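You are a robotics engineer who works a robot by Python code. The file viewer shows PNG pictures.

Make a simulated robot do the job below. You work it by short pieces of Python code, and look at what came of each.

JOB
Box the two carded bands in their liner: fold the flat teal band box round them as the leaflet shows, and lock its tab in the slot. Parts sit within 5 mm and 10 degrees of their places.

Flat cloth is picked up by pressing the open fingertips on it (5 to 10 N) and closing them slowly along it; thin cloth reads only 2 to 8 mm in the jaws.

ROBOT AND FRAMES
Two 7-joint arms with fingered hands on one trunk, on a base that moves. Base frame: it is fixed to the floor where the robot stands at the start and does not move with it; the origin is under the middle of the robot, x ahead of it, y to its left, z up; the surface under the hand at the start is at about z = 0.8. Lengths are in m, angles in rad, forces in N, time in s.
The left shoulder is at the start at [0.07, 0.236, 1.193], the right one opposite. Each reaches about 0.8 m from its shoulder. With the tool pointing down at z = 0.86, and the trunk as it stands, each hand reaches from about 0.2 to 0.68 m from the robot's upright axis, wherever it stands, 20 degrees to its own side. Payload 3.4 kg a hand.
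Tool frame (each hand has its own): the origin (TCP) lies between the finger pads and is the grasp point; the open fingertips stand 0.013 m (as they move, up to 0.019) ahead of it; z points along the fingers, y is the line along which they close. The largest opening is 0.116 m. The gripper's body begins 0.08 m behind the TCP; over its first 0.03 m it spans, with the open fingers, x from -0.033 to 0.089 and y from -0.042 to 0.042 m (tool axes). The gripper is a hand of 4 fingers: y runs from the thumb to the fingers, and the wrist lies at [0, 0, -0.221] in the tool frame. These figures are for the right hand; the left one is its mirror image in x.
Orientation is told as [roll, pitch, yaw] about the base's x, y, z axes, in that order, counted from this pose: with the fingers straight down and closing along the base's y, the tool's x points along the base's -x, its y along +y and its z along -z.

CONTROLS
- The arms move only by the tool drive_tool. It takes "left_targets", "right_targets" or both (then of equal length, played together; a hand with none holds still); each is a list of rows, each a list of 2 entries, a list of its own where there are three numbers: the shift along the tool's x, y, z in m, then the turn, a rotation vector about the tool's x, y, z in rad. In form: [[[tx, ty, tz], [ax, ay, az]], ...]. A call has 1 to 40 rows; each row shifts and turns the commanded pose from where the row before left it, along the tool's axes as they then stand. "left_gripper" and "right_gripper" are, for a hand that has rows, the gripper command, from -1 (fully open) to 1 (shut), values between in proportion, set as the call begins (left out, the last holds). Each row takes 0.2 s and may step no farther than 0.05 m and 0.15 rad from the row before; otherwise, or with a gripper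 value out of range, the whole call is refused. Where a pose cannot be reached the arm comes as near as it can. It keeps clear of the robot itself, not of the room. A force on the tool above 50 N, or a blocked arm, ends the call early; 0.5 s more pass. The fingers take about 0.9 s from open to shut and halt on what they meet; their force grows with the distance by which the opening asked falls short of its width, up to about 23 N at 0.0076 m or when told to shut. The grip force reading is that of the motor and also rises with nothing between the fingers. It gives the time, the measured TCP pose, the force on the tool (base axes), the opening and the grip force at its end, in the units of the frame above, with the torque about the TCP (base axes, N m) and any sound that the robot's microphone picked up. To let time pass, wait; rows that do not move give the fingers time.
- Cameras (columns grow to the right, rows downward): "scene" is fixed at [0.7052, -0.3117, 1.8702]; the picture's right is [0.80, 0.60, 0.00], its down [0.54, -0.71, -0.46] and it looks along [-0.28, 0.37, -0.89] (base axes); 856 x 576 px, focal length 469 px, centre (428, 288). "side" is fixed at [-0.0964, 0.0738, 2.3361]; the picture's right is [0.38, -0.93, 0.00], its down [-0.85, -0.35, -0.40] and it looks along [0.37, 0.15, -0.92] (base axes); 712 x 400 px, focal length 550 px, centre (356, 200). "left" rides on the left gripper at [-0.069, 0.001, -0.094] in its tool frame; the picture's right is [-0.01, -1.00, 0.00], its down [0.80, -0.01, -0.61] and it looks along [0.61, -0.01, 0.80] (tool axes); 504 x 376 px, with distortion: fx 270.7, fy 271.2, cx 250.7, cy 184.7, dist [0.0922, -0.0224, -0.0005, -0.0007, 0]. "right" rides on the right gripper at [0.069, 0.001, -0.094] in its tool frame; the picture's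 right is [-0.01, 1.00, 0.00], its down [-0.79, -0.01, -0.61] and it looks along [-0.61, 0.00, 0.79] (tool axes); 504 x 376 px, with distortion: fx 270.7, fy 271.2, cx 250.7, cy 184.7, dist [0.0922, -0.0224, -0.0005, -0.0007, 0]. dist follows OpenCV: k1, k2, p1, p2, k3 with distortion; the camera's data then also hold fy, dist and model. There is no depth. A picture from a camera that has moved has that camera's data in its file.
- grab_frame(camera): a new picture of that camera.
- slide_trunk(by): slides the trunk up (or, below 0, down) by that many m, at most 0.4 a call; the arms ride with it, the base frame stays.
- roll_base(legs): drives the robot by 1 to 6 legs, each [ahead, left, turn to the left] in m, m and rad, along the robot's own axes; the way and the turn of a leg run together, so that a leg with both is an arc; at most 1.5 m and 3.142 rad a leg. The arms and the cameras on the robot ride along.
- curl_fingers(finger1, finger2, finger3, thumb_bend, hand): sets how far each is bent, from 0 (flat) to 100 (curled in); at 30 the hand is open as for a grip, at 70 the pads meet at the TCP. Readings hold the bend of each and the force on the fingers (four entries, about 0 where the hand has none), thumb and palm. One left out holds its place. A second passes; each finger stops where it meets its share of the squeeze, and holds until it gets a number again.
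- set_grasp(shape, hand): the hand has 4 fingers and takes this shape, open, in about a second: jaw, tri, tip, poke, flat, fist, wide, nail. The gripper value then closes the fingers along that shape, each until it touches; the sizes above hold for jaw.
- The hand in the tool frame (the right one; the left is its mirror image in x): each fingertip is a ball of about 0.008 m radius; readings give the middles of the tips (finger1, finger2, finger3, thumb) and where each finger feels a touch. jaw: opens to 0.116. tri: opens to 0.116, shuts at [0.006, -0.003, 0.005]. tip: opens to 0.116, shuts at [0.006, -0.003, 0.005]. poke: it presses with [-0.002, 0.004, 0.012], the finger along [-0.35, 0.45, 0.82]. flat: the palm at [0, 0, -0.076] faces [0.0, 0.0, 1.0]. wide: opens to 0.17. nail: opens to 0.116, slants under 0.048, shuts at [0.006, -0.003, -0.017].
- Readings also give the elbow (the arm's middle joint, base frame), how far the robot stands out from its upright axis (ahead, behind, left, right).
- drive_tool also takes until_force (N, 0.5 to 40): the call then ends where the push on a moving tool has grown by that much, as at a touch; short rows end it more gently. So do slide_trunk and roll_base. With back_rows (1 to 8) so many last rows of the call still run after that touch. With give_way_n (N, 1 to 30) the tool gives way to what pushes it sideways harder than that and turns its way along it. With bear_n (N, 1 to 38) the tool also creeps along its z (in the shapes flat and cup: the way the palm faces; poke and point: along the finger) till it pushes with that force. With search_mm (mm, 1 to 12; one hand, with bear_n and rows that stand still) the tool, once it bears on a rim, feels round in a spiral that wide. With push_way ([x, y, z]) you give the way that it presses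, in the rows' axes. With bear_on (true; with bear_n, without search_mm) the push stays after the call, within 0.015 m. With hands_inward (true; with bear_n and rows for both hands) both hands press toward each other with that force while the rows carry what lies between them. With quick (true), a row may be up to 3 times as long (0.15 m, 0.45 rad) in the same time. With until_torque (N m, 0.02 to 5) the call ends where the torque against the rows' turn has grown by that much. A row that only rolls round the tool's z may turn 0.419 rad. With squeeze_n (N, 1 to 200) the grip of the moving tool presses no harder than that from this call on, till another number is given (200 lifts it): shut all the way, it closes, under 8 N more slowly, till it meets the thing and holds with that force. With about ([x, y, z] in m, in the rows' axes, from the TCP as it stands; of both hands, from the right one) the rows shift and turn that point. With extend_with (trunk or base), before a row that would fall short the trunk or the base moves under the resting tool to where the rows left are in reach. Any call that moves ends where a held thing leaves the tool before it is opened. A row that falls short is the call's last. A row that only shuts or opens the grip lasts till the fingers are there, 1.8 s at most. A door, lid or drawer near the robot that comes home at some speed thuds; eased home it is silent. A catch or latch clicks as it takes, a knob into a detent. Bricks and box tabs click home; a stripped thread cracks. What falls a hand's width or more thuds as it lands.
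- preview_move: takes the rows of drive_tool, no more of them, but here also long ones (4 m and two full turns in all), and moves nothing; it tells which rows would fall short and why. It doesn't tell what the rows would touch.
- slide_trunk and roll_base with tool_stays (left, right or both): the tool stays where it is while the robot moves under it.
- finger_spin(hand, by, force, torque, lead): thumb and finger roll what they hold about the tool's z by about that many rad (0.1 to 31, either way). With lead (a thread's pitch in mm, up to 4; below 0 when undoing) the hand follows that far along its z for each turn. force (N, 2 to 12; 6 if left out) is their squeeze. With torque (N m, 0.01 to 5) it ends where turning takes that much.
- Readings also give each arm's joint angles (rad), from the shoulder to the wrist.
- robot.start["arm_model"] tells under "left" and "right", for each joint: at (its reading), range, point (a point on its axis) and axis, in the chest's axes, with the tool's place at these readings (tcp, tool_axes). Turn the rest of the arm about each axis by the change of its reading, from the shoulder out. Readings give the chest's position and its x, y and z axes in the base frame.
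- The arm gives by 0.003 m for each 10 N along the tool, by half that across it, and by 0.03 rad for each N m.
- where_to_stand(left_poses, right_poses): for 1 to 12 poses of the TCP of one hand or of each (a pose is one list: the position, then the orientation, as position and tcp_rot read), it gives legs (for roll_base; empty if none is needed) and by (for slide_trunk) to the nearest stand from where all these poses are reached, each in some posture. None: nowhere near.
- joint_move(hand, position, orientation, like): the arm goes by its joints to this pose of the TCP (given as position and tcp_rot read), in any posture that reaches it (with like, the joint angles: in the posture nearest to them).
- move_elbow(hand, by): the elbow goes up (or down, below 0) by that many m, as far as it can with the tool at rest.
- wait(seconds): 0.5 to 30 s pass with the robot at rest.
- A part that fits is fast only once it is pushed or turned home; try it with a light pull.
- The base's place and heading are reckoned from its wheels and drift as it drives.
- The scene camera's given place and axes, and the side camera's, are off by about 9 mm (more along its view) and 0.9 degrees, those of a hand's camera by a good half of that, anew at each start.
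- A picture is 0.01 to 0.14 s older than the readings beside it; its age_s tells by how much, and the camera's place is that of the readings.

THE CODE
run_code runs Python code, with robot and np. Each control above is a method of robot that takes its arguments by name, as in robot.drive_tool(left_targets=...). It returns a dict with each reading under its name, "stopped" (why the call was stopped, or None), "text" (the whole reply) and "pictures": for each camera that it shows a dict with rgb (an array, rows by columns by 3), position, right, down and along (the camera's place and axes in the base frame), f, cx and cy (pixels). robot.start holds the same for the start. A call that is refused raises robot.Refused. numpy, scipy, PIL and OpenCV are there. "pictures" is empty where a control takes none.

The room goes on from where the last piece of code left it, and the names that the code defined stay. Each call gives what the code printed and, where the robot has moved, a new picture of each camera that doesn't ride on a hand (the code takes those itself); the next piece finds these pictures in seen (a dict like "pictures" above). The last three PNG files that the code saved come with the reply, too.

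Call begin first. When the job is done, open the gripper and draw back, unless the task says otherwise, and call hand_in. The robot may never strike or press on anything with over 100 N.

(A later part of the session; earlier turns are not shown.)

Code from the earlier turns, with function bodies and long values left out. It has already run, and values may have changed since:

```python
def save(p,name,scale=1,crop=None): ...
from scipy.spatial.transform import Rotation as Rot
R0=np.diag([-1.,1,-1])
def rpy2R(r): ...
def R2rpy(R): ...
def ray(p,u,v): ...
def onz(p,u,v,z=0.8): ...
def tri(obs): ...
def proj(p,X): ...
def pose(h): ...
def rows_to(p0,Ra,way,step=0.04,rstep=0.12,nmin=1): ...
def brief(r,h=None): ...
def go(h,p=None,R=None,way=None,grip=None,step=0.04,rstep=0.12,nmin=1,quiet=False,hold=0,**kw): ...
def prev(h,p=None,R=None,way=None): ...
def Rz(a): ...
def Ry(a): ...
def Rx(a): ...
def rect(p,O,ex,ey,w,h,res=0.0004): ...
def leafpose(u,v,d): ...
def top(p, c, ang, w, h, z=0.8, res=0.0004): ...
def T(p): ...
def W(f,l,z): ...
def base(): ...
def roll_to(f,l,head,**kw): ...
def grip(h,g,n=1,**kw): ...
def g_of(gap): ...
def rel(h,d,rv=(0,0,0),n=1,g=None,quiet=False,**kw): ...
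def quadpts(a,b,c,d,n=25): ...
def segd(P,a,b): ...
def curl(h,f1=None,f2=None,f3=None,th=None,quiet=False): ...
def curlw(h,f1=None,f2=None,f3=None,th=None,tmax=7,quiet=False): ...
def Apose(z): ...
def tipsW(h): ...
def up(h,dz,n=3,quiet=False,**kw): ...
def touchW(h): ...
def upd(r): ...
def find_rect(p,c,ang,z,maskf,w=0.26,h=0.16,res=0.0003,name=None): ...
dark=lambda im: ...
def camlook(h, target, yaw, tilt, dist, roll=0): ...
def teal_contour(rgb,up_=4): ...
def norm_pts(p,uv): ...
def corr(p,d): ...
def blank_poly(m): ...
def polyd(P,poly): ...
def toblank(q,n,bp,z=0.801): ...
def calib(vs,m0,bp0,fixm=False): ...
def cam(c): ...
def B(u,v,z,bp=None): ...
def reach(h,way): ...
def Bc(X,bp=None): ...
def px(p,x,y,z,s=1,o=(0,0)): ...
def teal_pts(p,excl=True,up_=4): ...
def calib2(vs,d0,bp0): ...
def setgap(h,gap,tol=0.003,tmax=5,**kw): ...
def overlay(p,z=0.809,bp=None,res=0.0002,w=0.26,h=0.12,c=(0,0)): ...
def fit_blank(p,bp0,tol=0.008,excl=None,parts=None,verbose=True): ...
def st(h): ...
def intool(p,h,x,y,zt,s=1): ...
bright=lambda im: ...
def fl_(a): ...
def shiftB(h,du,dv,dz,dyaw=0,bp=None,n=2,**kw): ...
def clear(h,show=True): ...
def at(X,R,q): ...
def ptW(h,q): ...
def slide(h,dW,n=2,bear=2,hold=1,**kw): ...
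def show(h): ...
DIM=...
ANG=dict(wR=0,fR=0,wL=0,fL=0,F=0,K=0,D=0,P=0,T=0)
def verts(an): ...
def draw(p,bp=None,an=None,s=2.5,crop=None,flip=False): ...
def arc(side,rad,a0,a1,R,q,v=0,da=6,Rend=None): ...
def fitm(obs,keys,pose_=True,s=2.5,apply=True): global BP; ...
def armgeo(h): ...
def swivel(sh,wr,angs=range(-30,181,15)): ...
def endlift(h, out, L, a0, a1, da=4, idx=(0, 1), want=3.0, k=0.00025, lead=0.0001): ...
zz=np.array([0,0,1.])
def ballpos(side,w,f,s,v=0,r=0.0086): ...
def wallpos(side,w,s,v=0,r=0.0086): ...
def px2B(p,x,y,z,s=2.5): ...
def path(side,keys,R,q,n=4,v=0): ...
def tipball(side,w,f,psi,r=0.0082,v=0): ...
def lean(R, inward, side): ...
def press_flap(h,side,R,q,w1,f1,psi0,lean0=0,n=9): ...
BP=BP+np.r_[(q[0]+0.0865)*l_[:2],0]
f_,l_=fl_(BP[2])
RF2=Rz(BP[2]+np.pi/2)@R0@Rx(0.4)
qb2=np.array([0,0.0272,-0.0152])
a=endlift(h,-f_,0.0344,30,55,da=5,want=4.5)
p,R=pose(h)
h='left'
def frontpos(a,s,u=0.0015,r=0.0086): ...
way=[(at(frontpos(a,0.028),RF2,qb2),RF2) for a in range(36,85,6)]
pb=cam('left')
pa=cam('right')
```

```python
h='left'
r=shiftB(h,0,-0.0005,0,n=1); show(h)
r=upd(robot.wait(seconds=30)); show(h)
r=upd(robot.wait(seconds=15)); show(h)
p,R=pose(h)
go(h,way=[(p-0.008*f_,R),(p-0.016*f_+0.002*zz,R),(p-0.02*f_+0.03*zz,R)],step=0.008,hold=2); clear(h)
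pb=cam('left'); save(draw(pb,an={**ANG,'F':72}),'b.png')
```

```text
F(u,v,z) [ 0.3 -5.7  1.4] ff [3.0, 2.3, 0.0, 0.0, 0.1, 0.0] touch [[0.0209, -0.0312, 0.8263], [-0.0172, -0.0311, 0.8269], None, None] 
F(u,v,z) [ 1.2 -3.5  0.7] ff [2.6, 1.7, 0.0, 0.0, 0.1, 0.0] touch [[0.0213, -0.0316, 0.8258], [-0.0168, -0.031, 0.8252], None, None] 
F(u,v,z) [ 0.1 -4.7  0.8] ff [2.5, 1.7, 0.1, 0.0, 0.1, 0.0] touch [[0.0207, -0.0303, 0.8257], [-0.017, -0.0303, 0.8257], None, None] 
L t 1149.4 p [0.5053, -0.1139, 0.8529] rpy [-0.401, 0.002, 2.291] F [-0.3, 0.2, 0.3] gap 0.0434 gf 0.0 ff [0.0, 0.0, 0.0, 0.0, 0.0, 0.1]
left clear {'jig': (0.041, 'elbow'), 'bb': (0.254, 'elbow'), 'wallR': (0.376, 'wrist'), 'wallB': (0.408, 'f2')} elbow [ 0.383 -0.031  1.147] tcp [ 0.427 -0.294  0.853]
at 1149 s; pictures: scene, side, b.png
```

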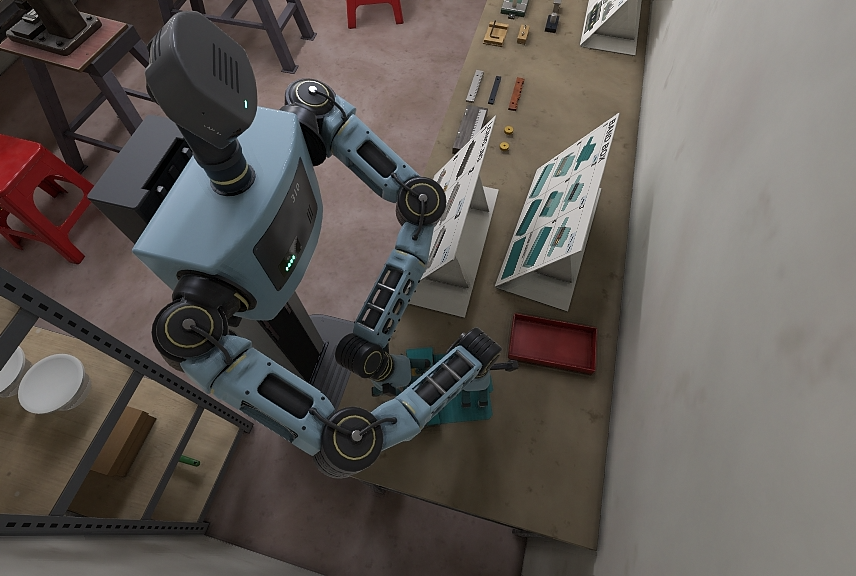

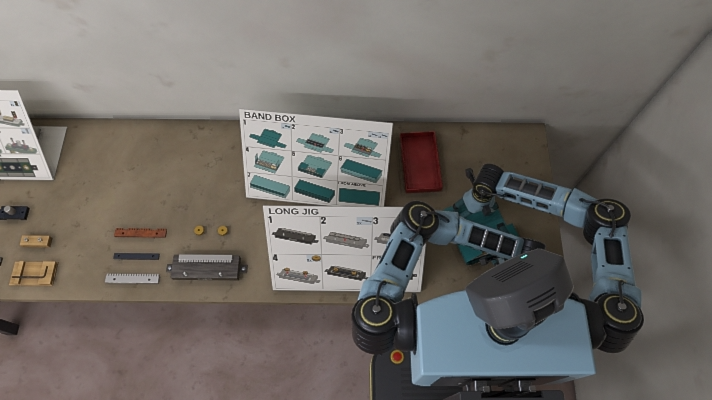

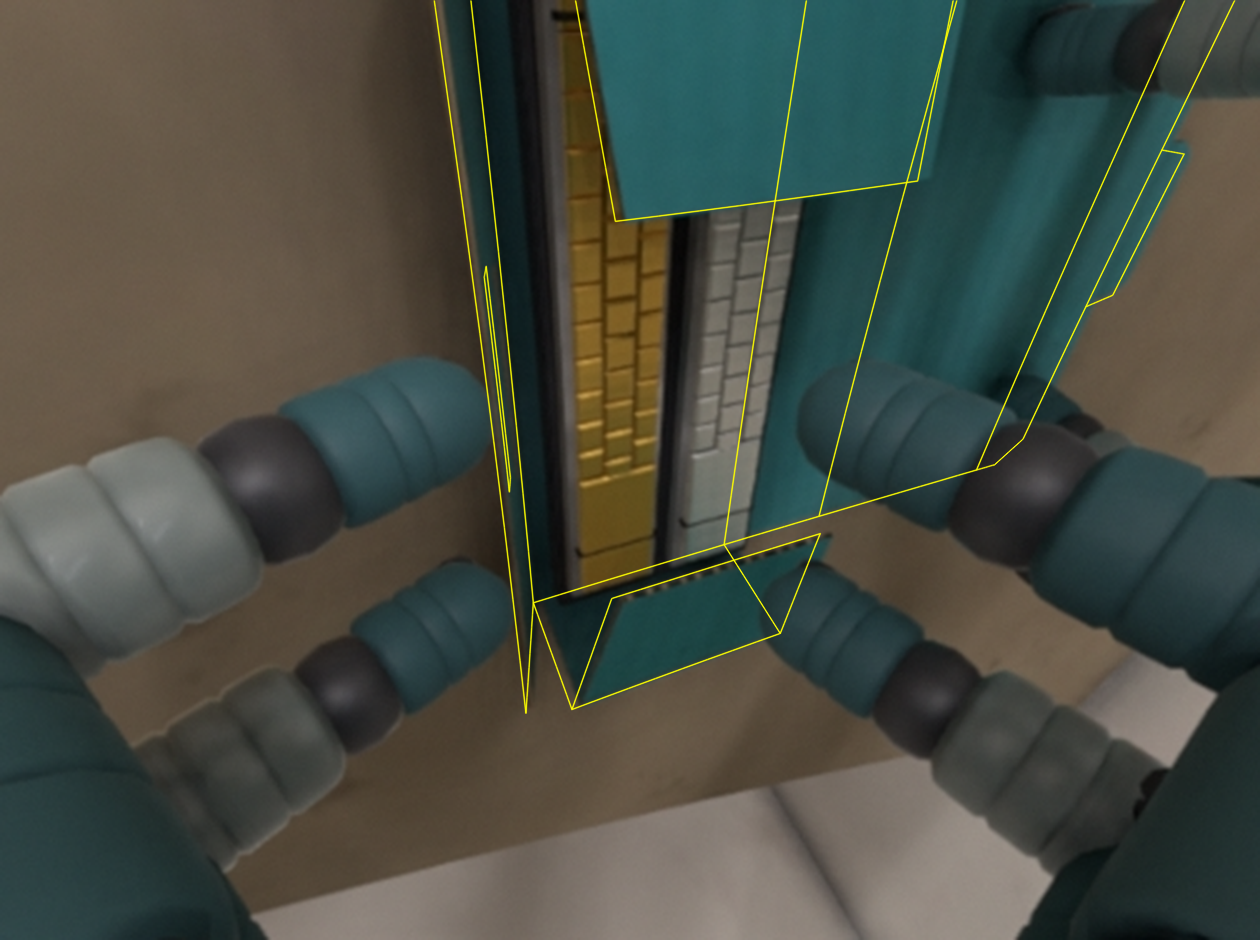

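```python
ANG['F']=72
Rpark=Rz(BP[2]+np.pi/2+0.45)@R0
go('left',way=[(B(0.02,-0.09,0.90),RF2),(B(0.08,-0.17,0.95),Rpark)]); clear('left')
h='right'
up(h,0.08,n=3,quiet=True)
Rh=Rz(BP[2]+np.pi)@R0
go(h,B(0,0.0,0.90),Rh,hold=1); clear(h)
r=upd(robot.set_grasp(shape='wide',hand=h)); print(r['right_fingertips'],r['right_finger_gap']); clear(h)
pa=cam(h); save(draw(pa),'a.png')
```

```text
L t 1151.6 p [0.3462, -0.1513, 0.9499] rpy [-0.003, 0.007, 2.738] F [-1.1, 0.6, 0.1] gap 0.0434 gf 0.1 ff [0.0, 0.1, 0.0, 0.1, 0.1, 0.0]
left clear {'jig': (0.026, 'elbow'), 'bb': (0.239, 'elbow'), 'wallR': (0.429, 'wrist'), 'wallB': (0.42, 'elbow')} elbow [0.384 0.006 1.123] tcp [ 0.265 -0.269  0.95 ]
R t 1154.1 p [0.5263, -0.1001, 0.9004] rpy [0.003, -0.001, -2.429] F [0.0, -0.5, -0.7] gap 0.0803 gf 0.1 ff [0.0, 0.0, 0.0, 0.1, 0.0, 0.0]
right clear {'jig': (0.154, 'wrist'), 'bb': (0.289, 'cam'), 'wallR': (0.121, 'elbow'), 'wallB': (0.325, 'cam')} elbow [ 0.354 -0.571  1.181] tcp [ 0.451 -0.289  0.9  ]
[[0.0188, 0.0924, -0.0116], [-0.0195, 0.0922, -0.0114], [-0.0187, -0.0917, -0.0124], [0.0189, -0.0941, -0.0129]] 0.1681
right clear {'jig': (0.12, 'f3'), 'bb': (0.266, 'f3'), 'wallR': (0.121, 'elbow'), 'wallB': (0.325, 'cam')} elbow [ 0.354 -0.571  1.181] tcp [ 0.451 -0.289  0.9  ]
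at 1155 s; pictures: scene, side, a.png
```

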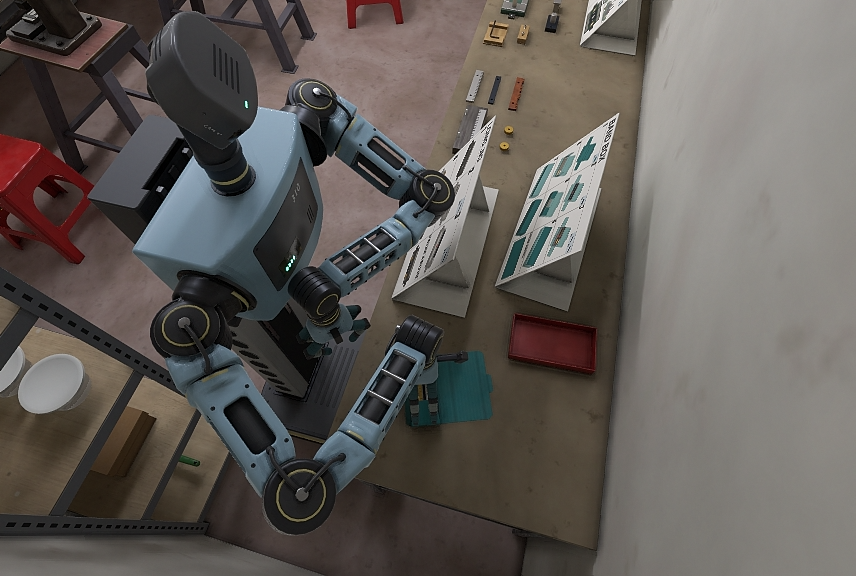

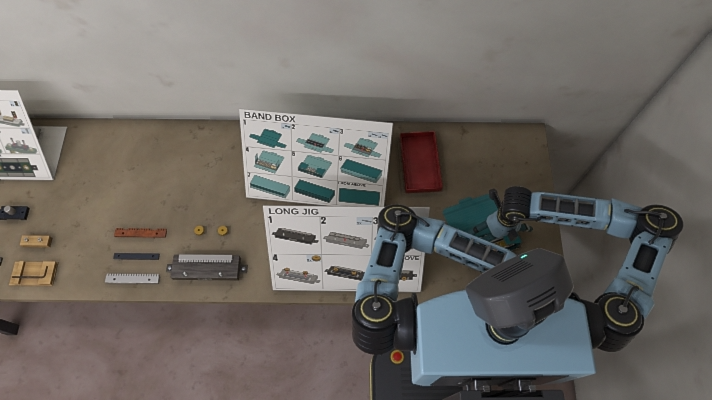

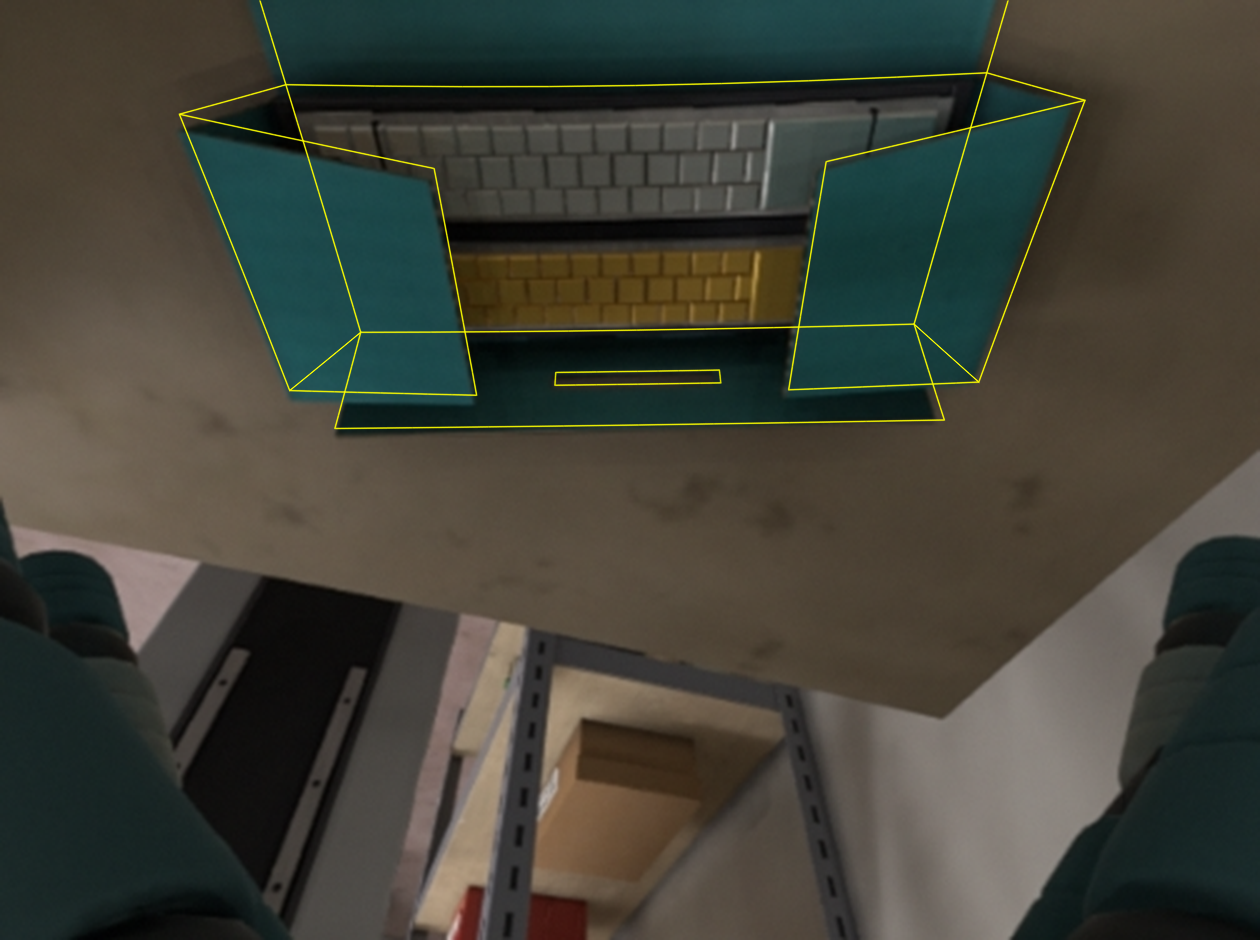

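```python
fitm([(pa,{'tRb':(825,164),'tRf':(783,396),'wRb':(1073,102),'wRf':(972,386),'cLb':(283,96),'cRb':(980,77),'wLb':(182,128),'wLf':(289,400),'tLb':(432,182),'tLf':(473,403),'FL':(335,435),'FR':(939,422)})],['wR','fR','wL','fL','F'])
r=upd(robot.move_elbow(hand='left',by=0.12)); clear('left')
f_,l_=fl_(BP[2]); Rh=Rz(BP[2]+np.pi)@R0
h='right'
qWl=np.array([0,-0.0928,-0.012])
Rt=Rot.from_rotvec(-0.13*f_).as_matrix()@Rh; print(Bc(B(0,0,0)+Rt@qWl))
go(h,way=[(at(B(0.103,0,0.86),Rt,qWl),Rt),(at(B(0.103,0,0.828),Rt,qWl),Rt)],step=0.01,hold=2); show(h); print(Bc(np.array(tipsW(h))))
go(h,way=[(at(B(0.089,0,0.827),Rt,qWl),Rt)],step=0.004,hold=2); show(h); print(Bc(np.array(tipsW(h))))
pa=cam(h); save(draw(pa,an={**ANG,'wL':92}),'a.png')
```

```text
pose [ 0.5243 -0.0998  0.7251] shift [ 0.0011 -0.0015] 0.0096 {'wR': 81.5, 'fR': 84.6, 'wL': 77.1, 'fL': 87.9, 'F': 71.6} res {'tRb': [-2.6, 2.3]}
left clear {'jig': (0.101, 'elbow'), 'bb': (0.272, 'elbow'), 'wallR': (0.428, 'wrist'), 'wallB': (0.399, 'elbow')} elbow [ 0.405 -0.006  1.233] tcp [ 0.264 -0.27   0.951]
[ 0.0936 -0.     -0.0001]
R t 1158.5 p [0.5181, -0.0934, 0.8281] rpy [0.126, -0.001, -2.412] F [0.4, 0.4, 0.5] gap 0.1689 gf 0.1 ff [0.0, 0.1, 0.1, 0.0, 0.0, 0.0]
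F(u,v,z) [0.  0.6 0.5] ff [0.0, 0.1, 0.1, 0.0, 0.0, 0.0] touch None 
[[-0.0823  0.0197  0.8529]
 [-0.0821 -0.0185  0.8522]
 [ 0.1029 -0.0193  0.8296]
 [ 0.1039  0.0177  0.8297]]
R t 1160.1 p [0.5271, -0.1027, 0.8268] rpy [0.125, -0.003, -2.413] F [-0.7, 0.4, 0.6] gap 0.1697 gf 0.1 ff [0.1, 0.0, 0.2, 0.0, 0.1, 0.1]
F(u,v,z) [ 0.8 -0.3  0.6] ff [0.1, 0.0, 0.2, 0.0, 0.1, 0.1] touch None 
[[-0.0953  0.0202  0.8514]
 [-0.095  -0.018   0.8509]
 [ 0.0916 -0.0194  0.829 ]
 [ 0.0909  0.0184  0.8284]]
at 1160 s; pictures: scene, side, a.png
```

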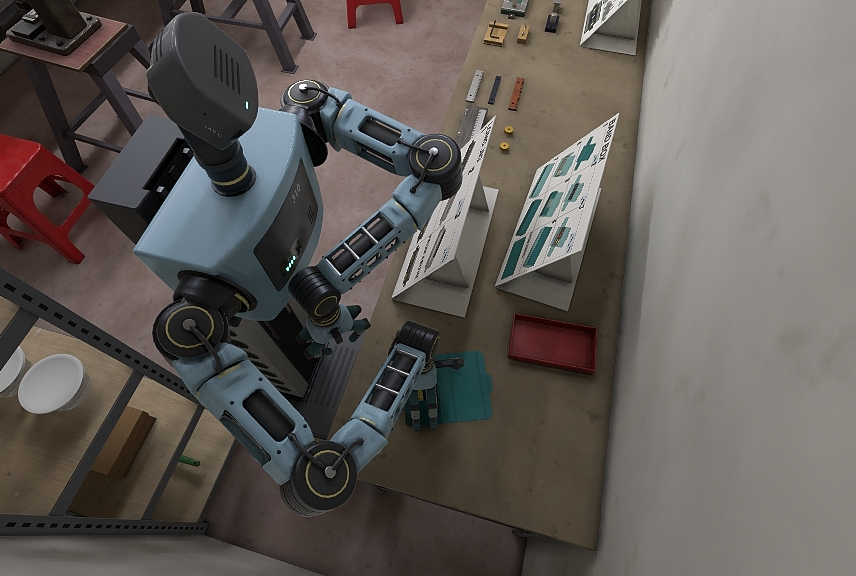

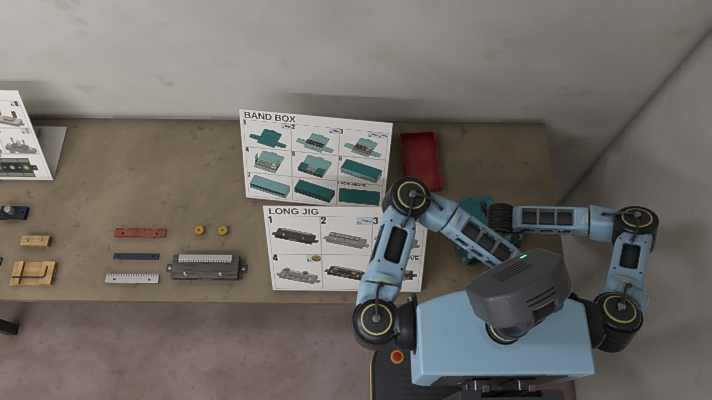

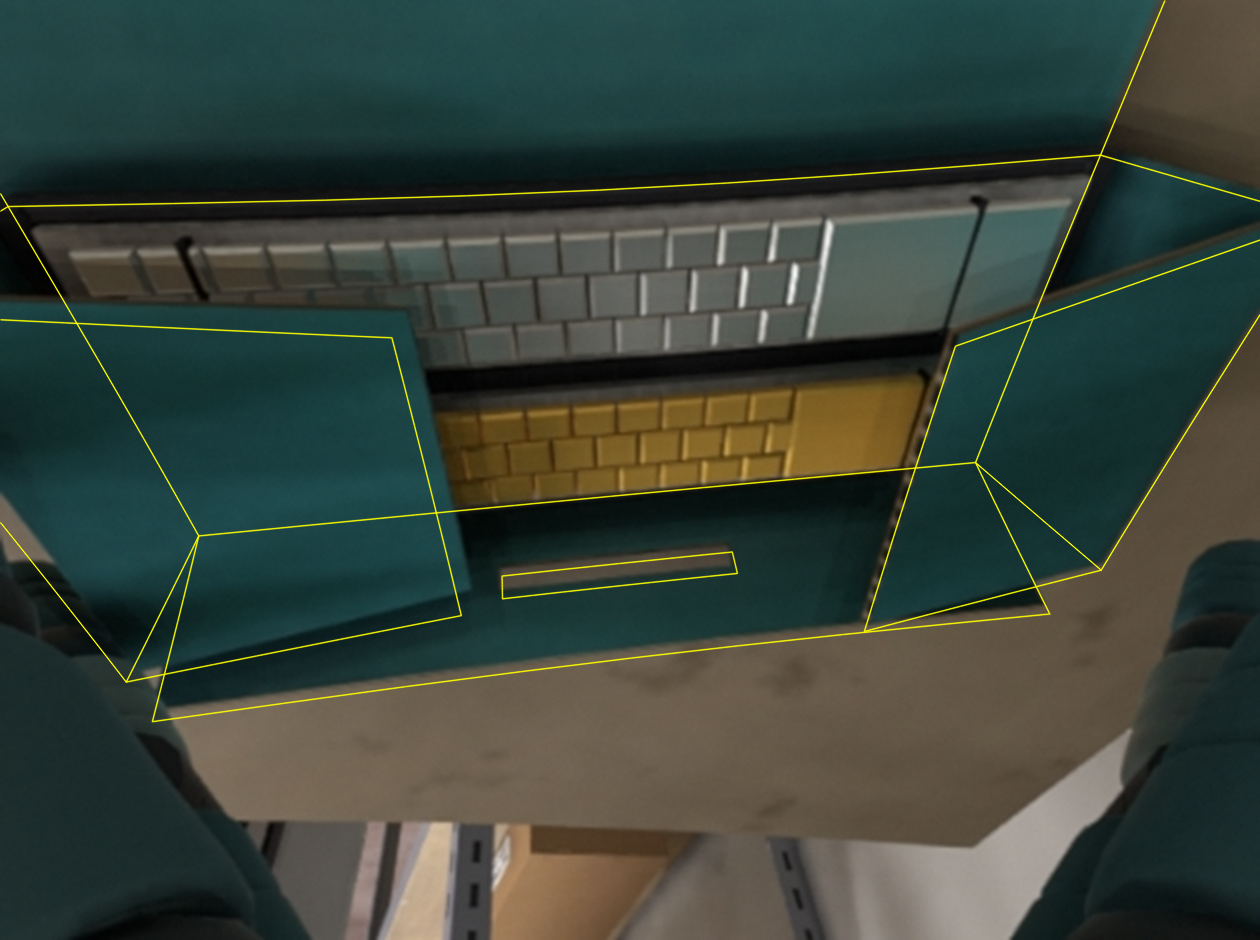

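```python
h='right'
go(h,way=[(at(B(0.088,0.001,0.826),Rh,qWl),Rh)],rstep=0.03,hold=2); show(h); print(Bc(np.array(tipsW(h))))
go(h,B(-0.001,0.001,0.814),Rh,hold=1,quiet=True)
for gp in (0.162,0.156):
    r=grip(h,1-2*gp/0.17,n=3,squeeze_n=4); print(r['right_finger_gap']); show(h); print(Bc(np.array(tipsW(h)))[:,0])
pa=cam(h); save(draw(pa,an={**ANG,'wL':100,'wR':100}),'a.png')
```

```text
R t 1162.3 p [0.5285, -0.1028, 0.8136] rpy [0.009, 0.005, -2.419] F [0.0, 0.3, 1.5] gap 0.1697 gf 0.1 ff [0.0, 1.1, 0.0, 0.0, 0.6, 0.0]
F(u,v,z) [0.2 0.2 1.5] ff [0.0, 1.1, 0.0, 0.0, 0.6, 0.0] touch [None, [-0.0816, -0.0181, 0.8344], None, [0.0737, 0.0202, 0.8328]] 
[[-0.0983  0.0204  0.8281]
 [-0.098  -0.0177  0.8268]
 [ 0.0912 -0.0184  0.8283]
 [ 0.0902  0.0213  0.8266]]
0.1686
F(u,v,z) [1.  0.5 5.1] ff [2.2, 2.0, 2.9, 0.0, 0.8, 0.1] touch [[-0.0762, 0.0193, 0.8339], [-0.0774, -0.0192, 0.8344], [0.0787, -0.0189, 0.8339], [0.0774, 0.0189, 0.8344]] 
[-0.0922 -0.0924  0.0931  0.0929]
0.1683
F(u,v,z) [0.8 0.8 6.1] ff [2.1, 2.4, 3.6, 0.0, 0.5, 0.1] touch [[-0.0765, 0.0194, 0.8341], [-0.077, -0.0185, 0.8345], [0.0783, -0.0181, 0.8332], [0.0772, 0.0191, 0.8349]] 
[-0.0922 -0.0924  0.0918  0.0926]
at 1165 s; pictures: scene, side, a.png
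```

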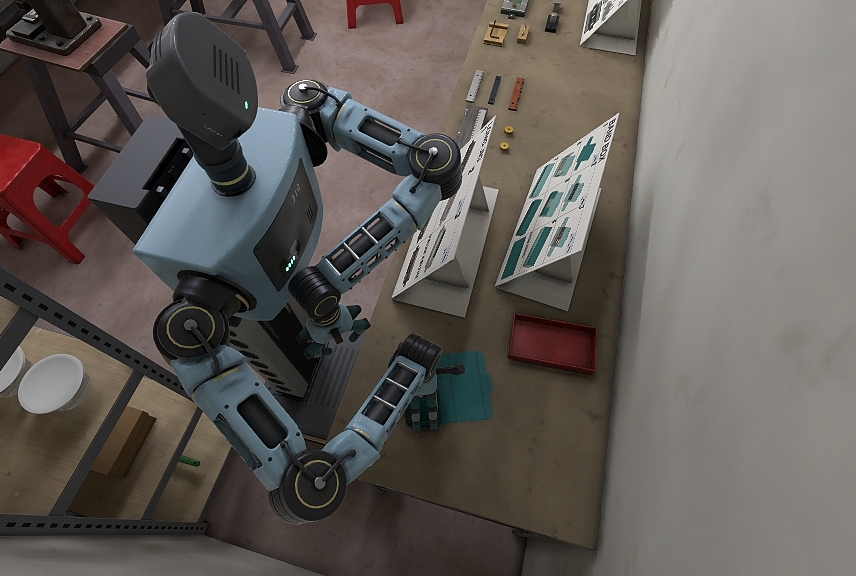

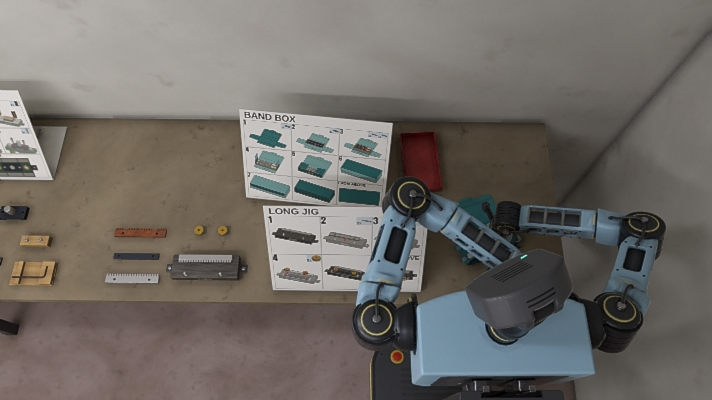

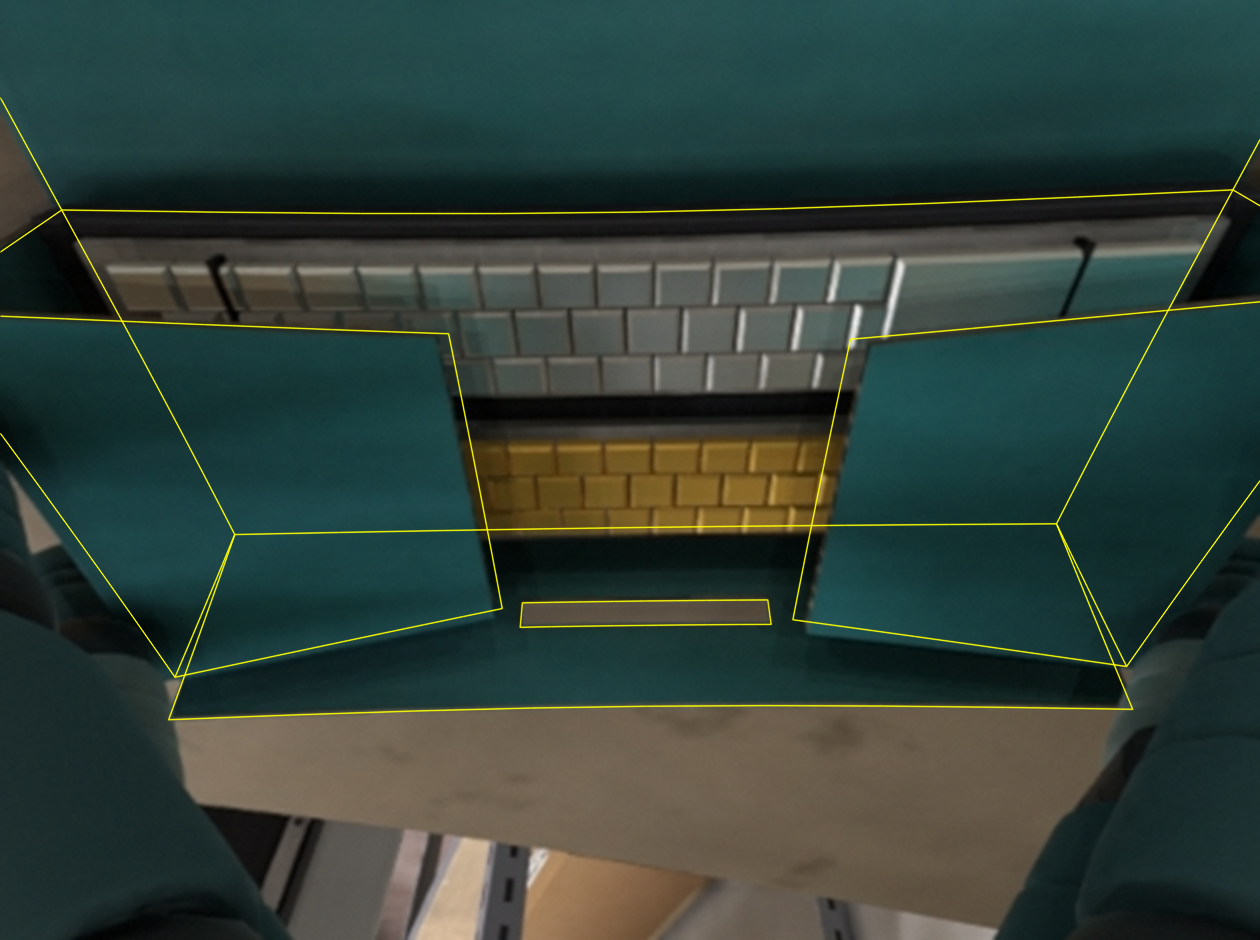

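```python
h='right'
r=upd(robot.wait(seconds=25))
r=grip(h,-1,n=3)
up(h,0.02,n=5,quiet=True); up(h,0.05,n=3,quiet=True)
r=upd(robot.set_grasp(shape='jaw',hand=h))
go(h,B(0,0.02,0.89),Rh,hold=2,squeeze_n=20)
pa=cam(h); save(draw(pa),'a.png')
```

```text
R t 1196.5 p [0.5398, -0.0857, 0.8892] rpy [-0.004, -0.001, -2.419] F [0.1, 0.2, -0.1] gap 0.1156 gf 0.1 ff [0.1, 0.0, 0.1, 0.0, 0.1, 0.0]
at 1197 s; pictures: scene, side, a.png
```

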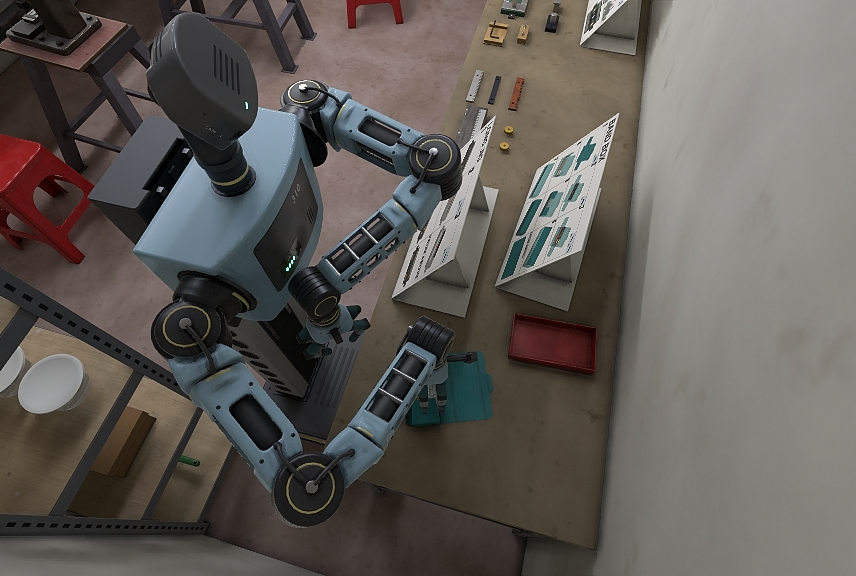

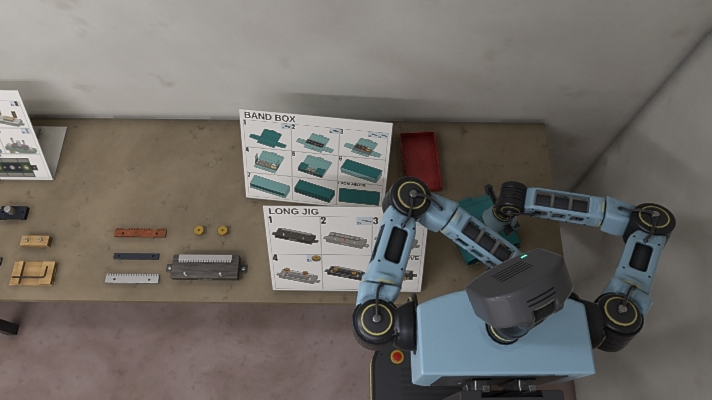

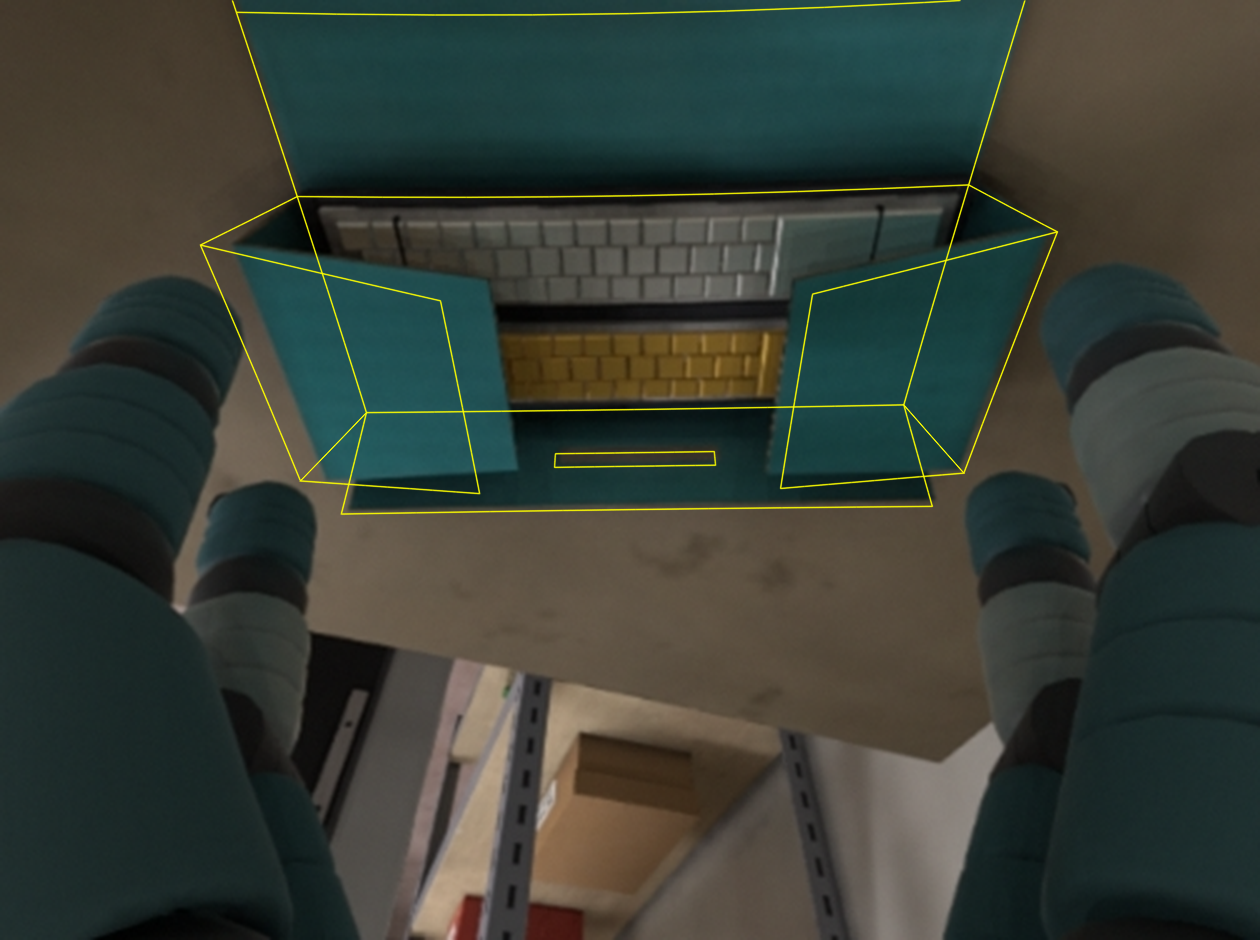

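```python
fitm([(pa,{'tRb':(792,282),'tRf':(767,472),'wRb':(1044,230),'wRf':(953,472),'cLb':(299,196),'cRb':(968,184),'wLb':(235,245),'wLf':(326,479),'tLb':(490,281),'tLf':(517,470),'FL':(349,512),'FR':(927,503)})],['wR','fR','wL','fL','F'])
im=np.clip(draw(pa,s=5).astype(float)[300:620,560:2000]*1.0,0,255)
g=(255*(im/255)**0.55).astype('u1'); save(g,'a.png')
def px2B(p,x,y,z,s=2.5): return Bc(onz(p,(x+0.5)/s-0.5,(y+0.5)/s-0.5,z))
col=pa['rgb'][66:92,250:262].mean(1); print(np.c_[np.arange(66,92),col.round(0)])
for y in (72,74,76,78,80,82): print(y,px2B(pa,256,y,0.8012,1)[1].round(4),px2B(pa,256,y,0.809,1)[1].round(4))
```

```text
pose [ 0.5247 -0.0998  0.7252] shift [-0.0002  0.0004] 0.0001 {'wR': 85.9, 'fR': 86.1, 'wL': 89.2, 'fL': 86.3, 'F': 70.3} res {'FL': [-2.6, 0.8], 'FR': [2.0, 1.3]}
[[ 66.  17.  38.  37.]
 [ 67.  15.  35.  34.]
 [ 68.  13.  31.  31.]
 [ 69.  10.  26.  26.]
 [ 70.   8.  22.  22.]
 [ 71.   6.  20.  19.]
 [ 72.   7.  18.  18.]
 [ 73.   8.  16.  15.]
 [ 74.  10.  14.  14.]
 [ 75.  14.  15.  14.]
 [ 76.  16.  16.  16.]
 [ 77.  21.  21.  21.]
 [ 78.  20.  19.  19.]
 [ 79.  16.  16.  15.]
 [ 80.  14.  15.  14.]
 [ 81.  24.  24.  21.]
 [ 82.  43.  42.  39.]
 [ 83.  59.  56.  52.]
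 [ 84.  62.  59.  54.]
 [ 85.  61.  58.  53.]
 [ 86.  64.  62.  55.]
 [ 87.  81.  78.  70.]
 [ 88. 101.  98.  90.]
 [ 89.  94.  91.  83.]
 [ 90.  83.  81.  74.]
 [ 91.  82.  81.  74.]]
72 0.0345 0.0366
74 0.0333 0.0356
76 0.0322 0.0345
78 0.031 0.0333
80 0.0298 0.0322
82 0.0286 0.0311
at 1197 s; pictures: a.png
```

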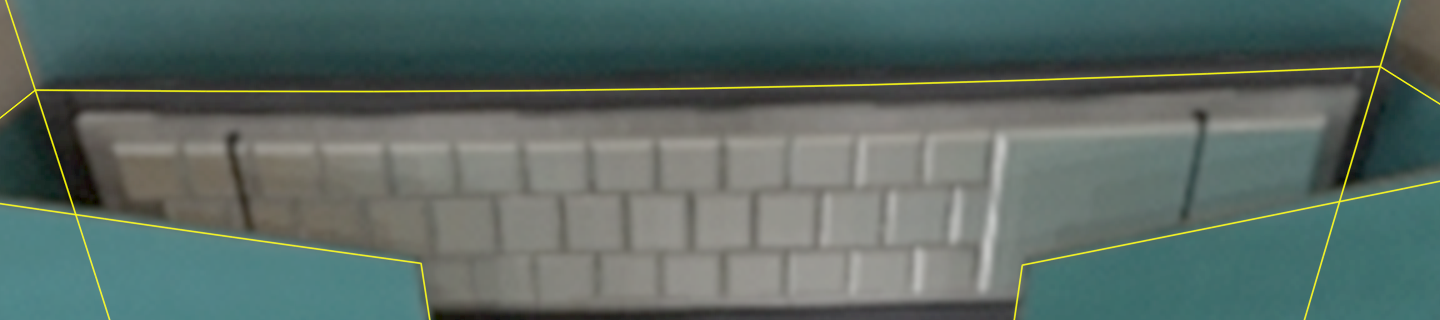

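```python
ANG['F']=71.5
f_,l_=fl_(BP[2]); Rh=Rz(BP[2]+np.pi)@R0
h='right'
go(h,B(0,0.12,0.88),Rh,grip=g_of(0.06),quiet=True)
h='left'
RF2=Rz(BP[2]+np.pi/2)@R0@Rx(0.45)
way=[(at(B(0,-0.075,0.89),RF2,qb2),RF2),(at(B(0,-0.062,0.84),RF2,qb2),RF2),(at(B(0,-0.058,0.8125),RF2,qb2),RF2)]
print(reach(h,way))
go(h,way=way,hold=1); clear(h); show(h)
go(h,at(B(0,-0.0455,0.8115),RF2,qb2),RF2,step=0.004,hold=2); show(h); clear(h); print(Bc(np.array(tipsW(h))))
pb=cam('left'); save(draw(pb),'b.png')
```

```text
True
L t 1200.2 p [0.504, -0.1188, 0.8112] rpy [-0.445, 0.0, 2.304] F [-0.4, 0.1, -0.4] gap 0.0434 gf 0.2 ff [0.0, 0.0, 0.1, 0.1, 0.1, 0.1]
left clear {'jig': (0.042, 'elbow'), 'bb': (0.262, 'elbow'), 'wallR': (0.367, 'wrist'), 'wallB': (0.412, 'f2')} elbow [ 0.368 -0.051  1.128] tcp [ 0.424 -0.298  0.811]
F(u,v,z) [ 0.3 -0.2 -0.4] ff [0.0, 0.0, 0.1, 0.1, 0.1, 0.1] touch None 
L t 1201.5 p [0.5134, -0.1091, 0.8092] rpy [-0.454, 0.003, 2.293] F [-1.2, -0.1, 0.6] gap 0.0434 gf 0.1 ff [0.1, 0.0, 0.0, 0.1, 0.0, 0.0]
F(u,v,z) [ 0.7 -1.   0.6] ff [0.1, 0.0, 0.0, 0.1, 0.0, 0.0] touch None 
left clear {'jig': (0.042, 'elbow'), 'bb': (0.26, 'elbow'), 'wallR': (0.374, 'wrist'), 'wallB': (0.4, 'f2')} elbow [ 0.371 -0.045  1.131] tcp [ 0.436 -0.292  0.809]
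[[ 0.0201 -0.045   0.8106]
 [-0.0184 -0.0466  0.8104]
 [-0.019   0.004   0.8339]
 [ 0.019   0.0028  0.8339]]
at 1202 s; pictures: scene, side, b.png
```

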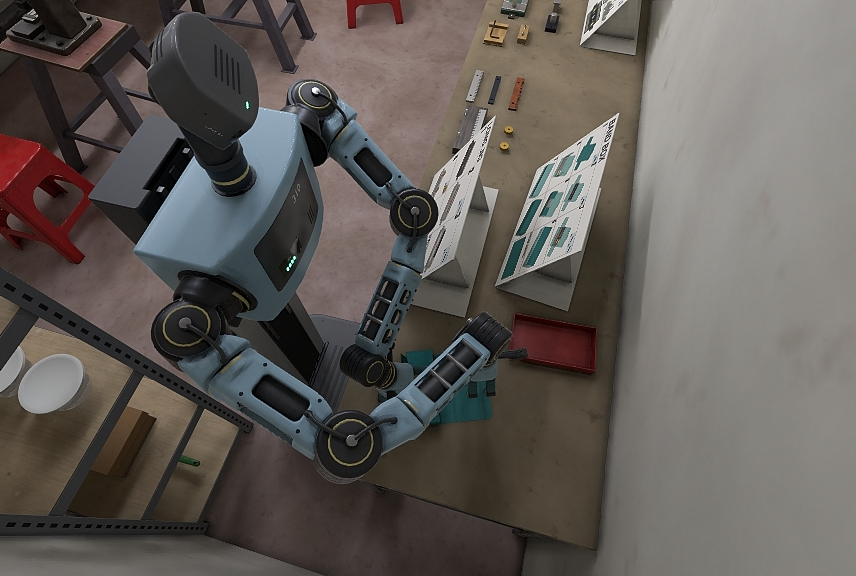

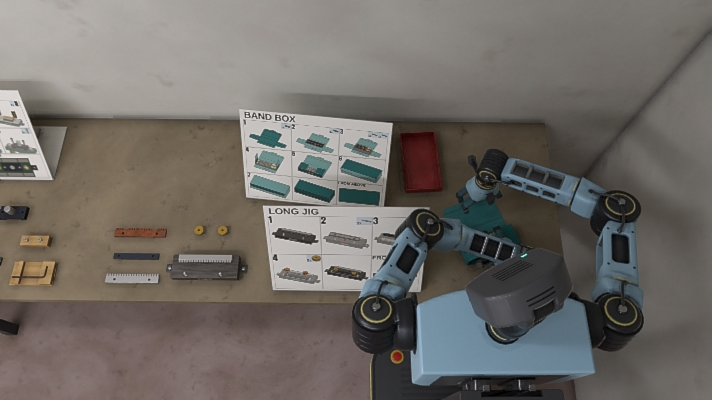

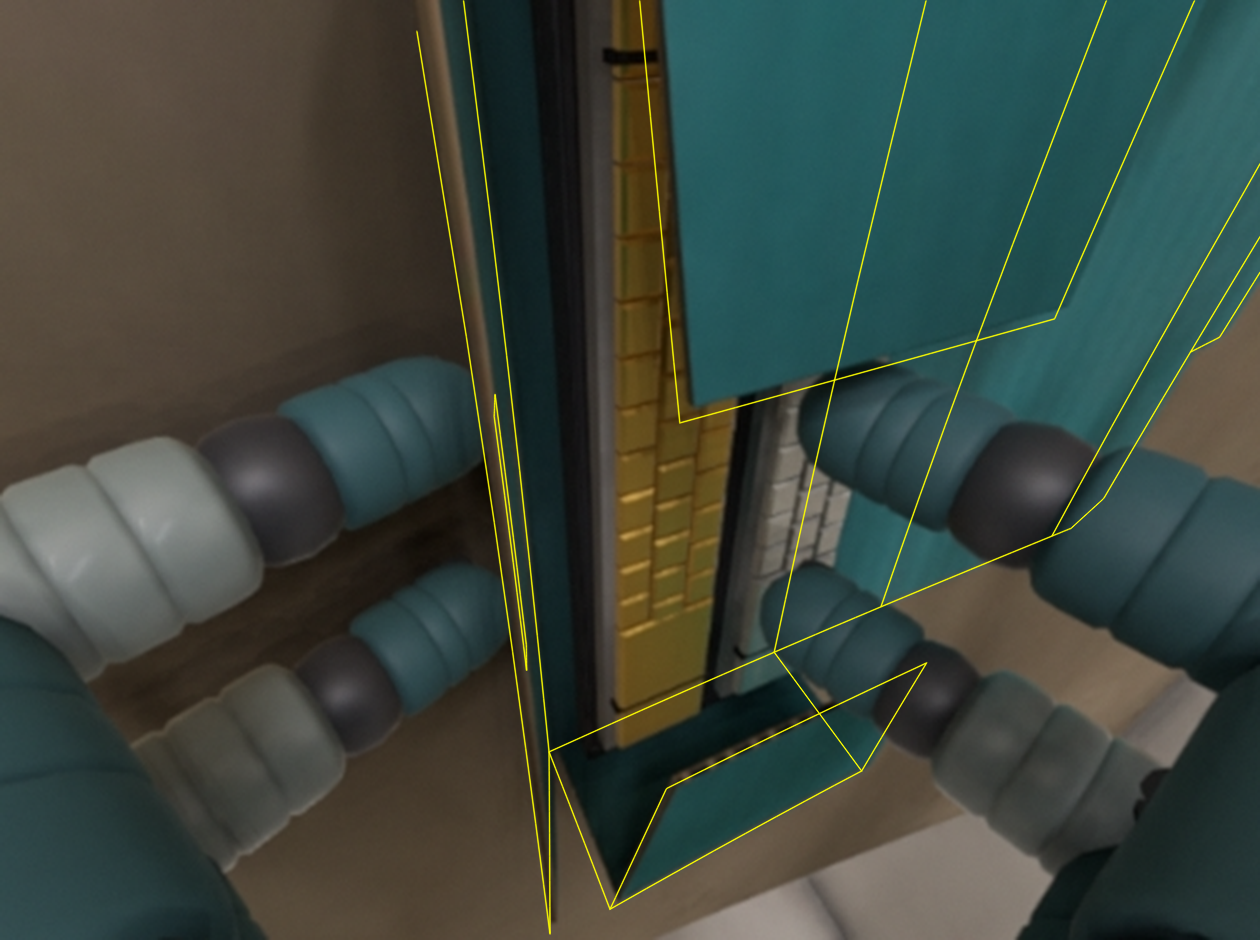

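```python
h='right'
setgap(h,0.01)
qB=np.array([-0.019,0,0.005])
way=[(at(B(0,0.06,0.85),Rh,qB),Rh),(at(B(0,0.05,0.816),Rh,qB),Rh)]
print(reach(h,way+[(at(B(0,0.036,0.8115),Rh,qB),Rh)]))
go(h,way=way,hold=2); show(h); print(Bc(ptW(h,qB)))
up(h,-0.008,n=4,until_force=1.5,quiet=True); show(h); print(Bc(ptW(h,qB)))
q=Bc(ptW(h,qB)); shiftB(h,0,0,0.0012,n=1); print(Bc(ptW(h,qB))); show(h)
pb0=cam('left'); pa=cam('right'); save(draw(pa),'a.png')
```

```text
True
R t 1204.8 p [0.5754, -0.0556, 0.822] rpy [0.002, 0.004, -2.421] F [-0.3, 0.7, 0.8] gap 0.0102 gf 0.0 ff [0.0, 0.1, 0.0, 0.1, 0.1, 0.0]
F(u,v,z) [0.7 0.2 0.8] ff [0.0, 0.1, 0.0, 0.1, 0.1, 0.0] touch None 
[-0.0005  0.0483  0.8169]
R t 1206.4 p [0.576, -0.0561, 0.8157] rpy [0.002, 0.004, -2.421] F [0.0, -0.1, 0.0] gap 0.0103 gf 0.0 ff [0.0, 0.0, 0.0, 0.0, 0.0, 0.0]
  STOPPED: stopped in row 4 (right hand): the force on the tool changed by as much as was asked; the commanded pose now lies on the row's line, as far along as the tool got
F(u,v,z) [-0.1 -0.1  0. ] ff [0.0, 0.0, 0.0, 0.0, 0.0, 0.0] touch None stopped in row 4 (right hand): the force on the tool changed by as much as was asked; the commanded pose now lies on the row's line, as far along as the tool got
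[-0.0013  0.0484  0.8106]
[-0.0013  0.0484  0.8108]
F(u,v,z) [ 0.1 -0.4 -0.5] ff [0.1, 0.0, 0.0, 0.0, 0.1, 0.0] touch None
at 1207 s; pictures: scene, side, a.png
```

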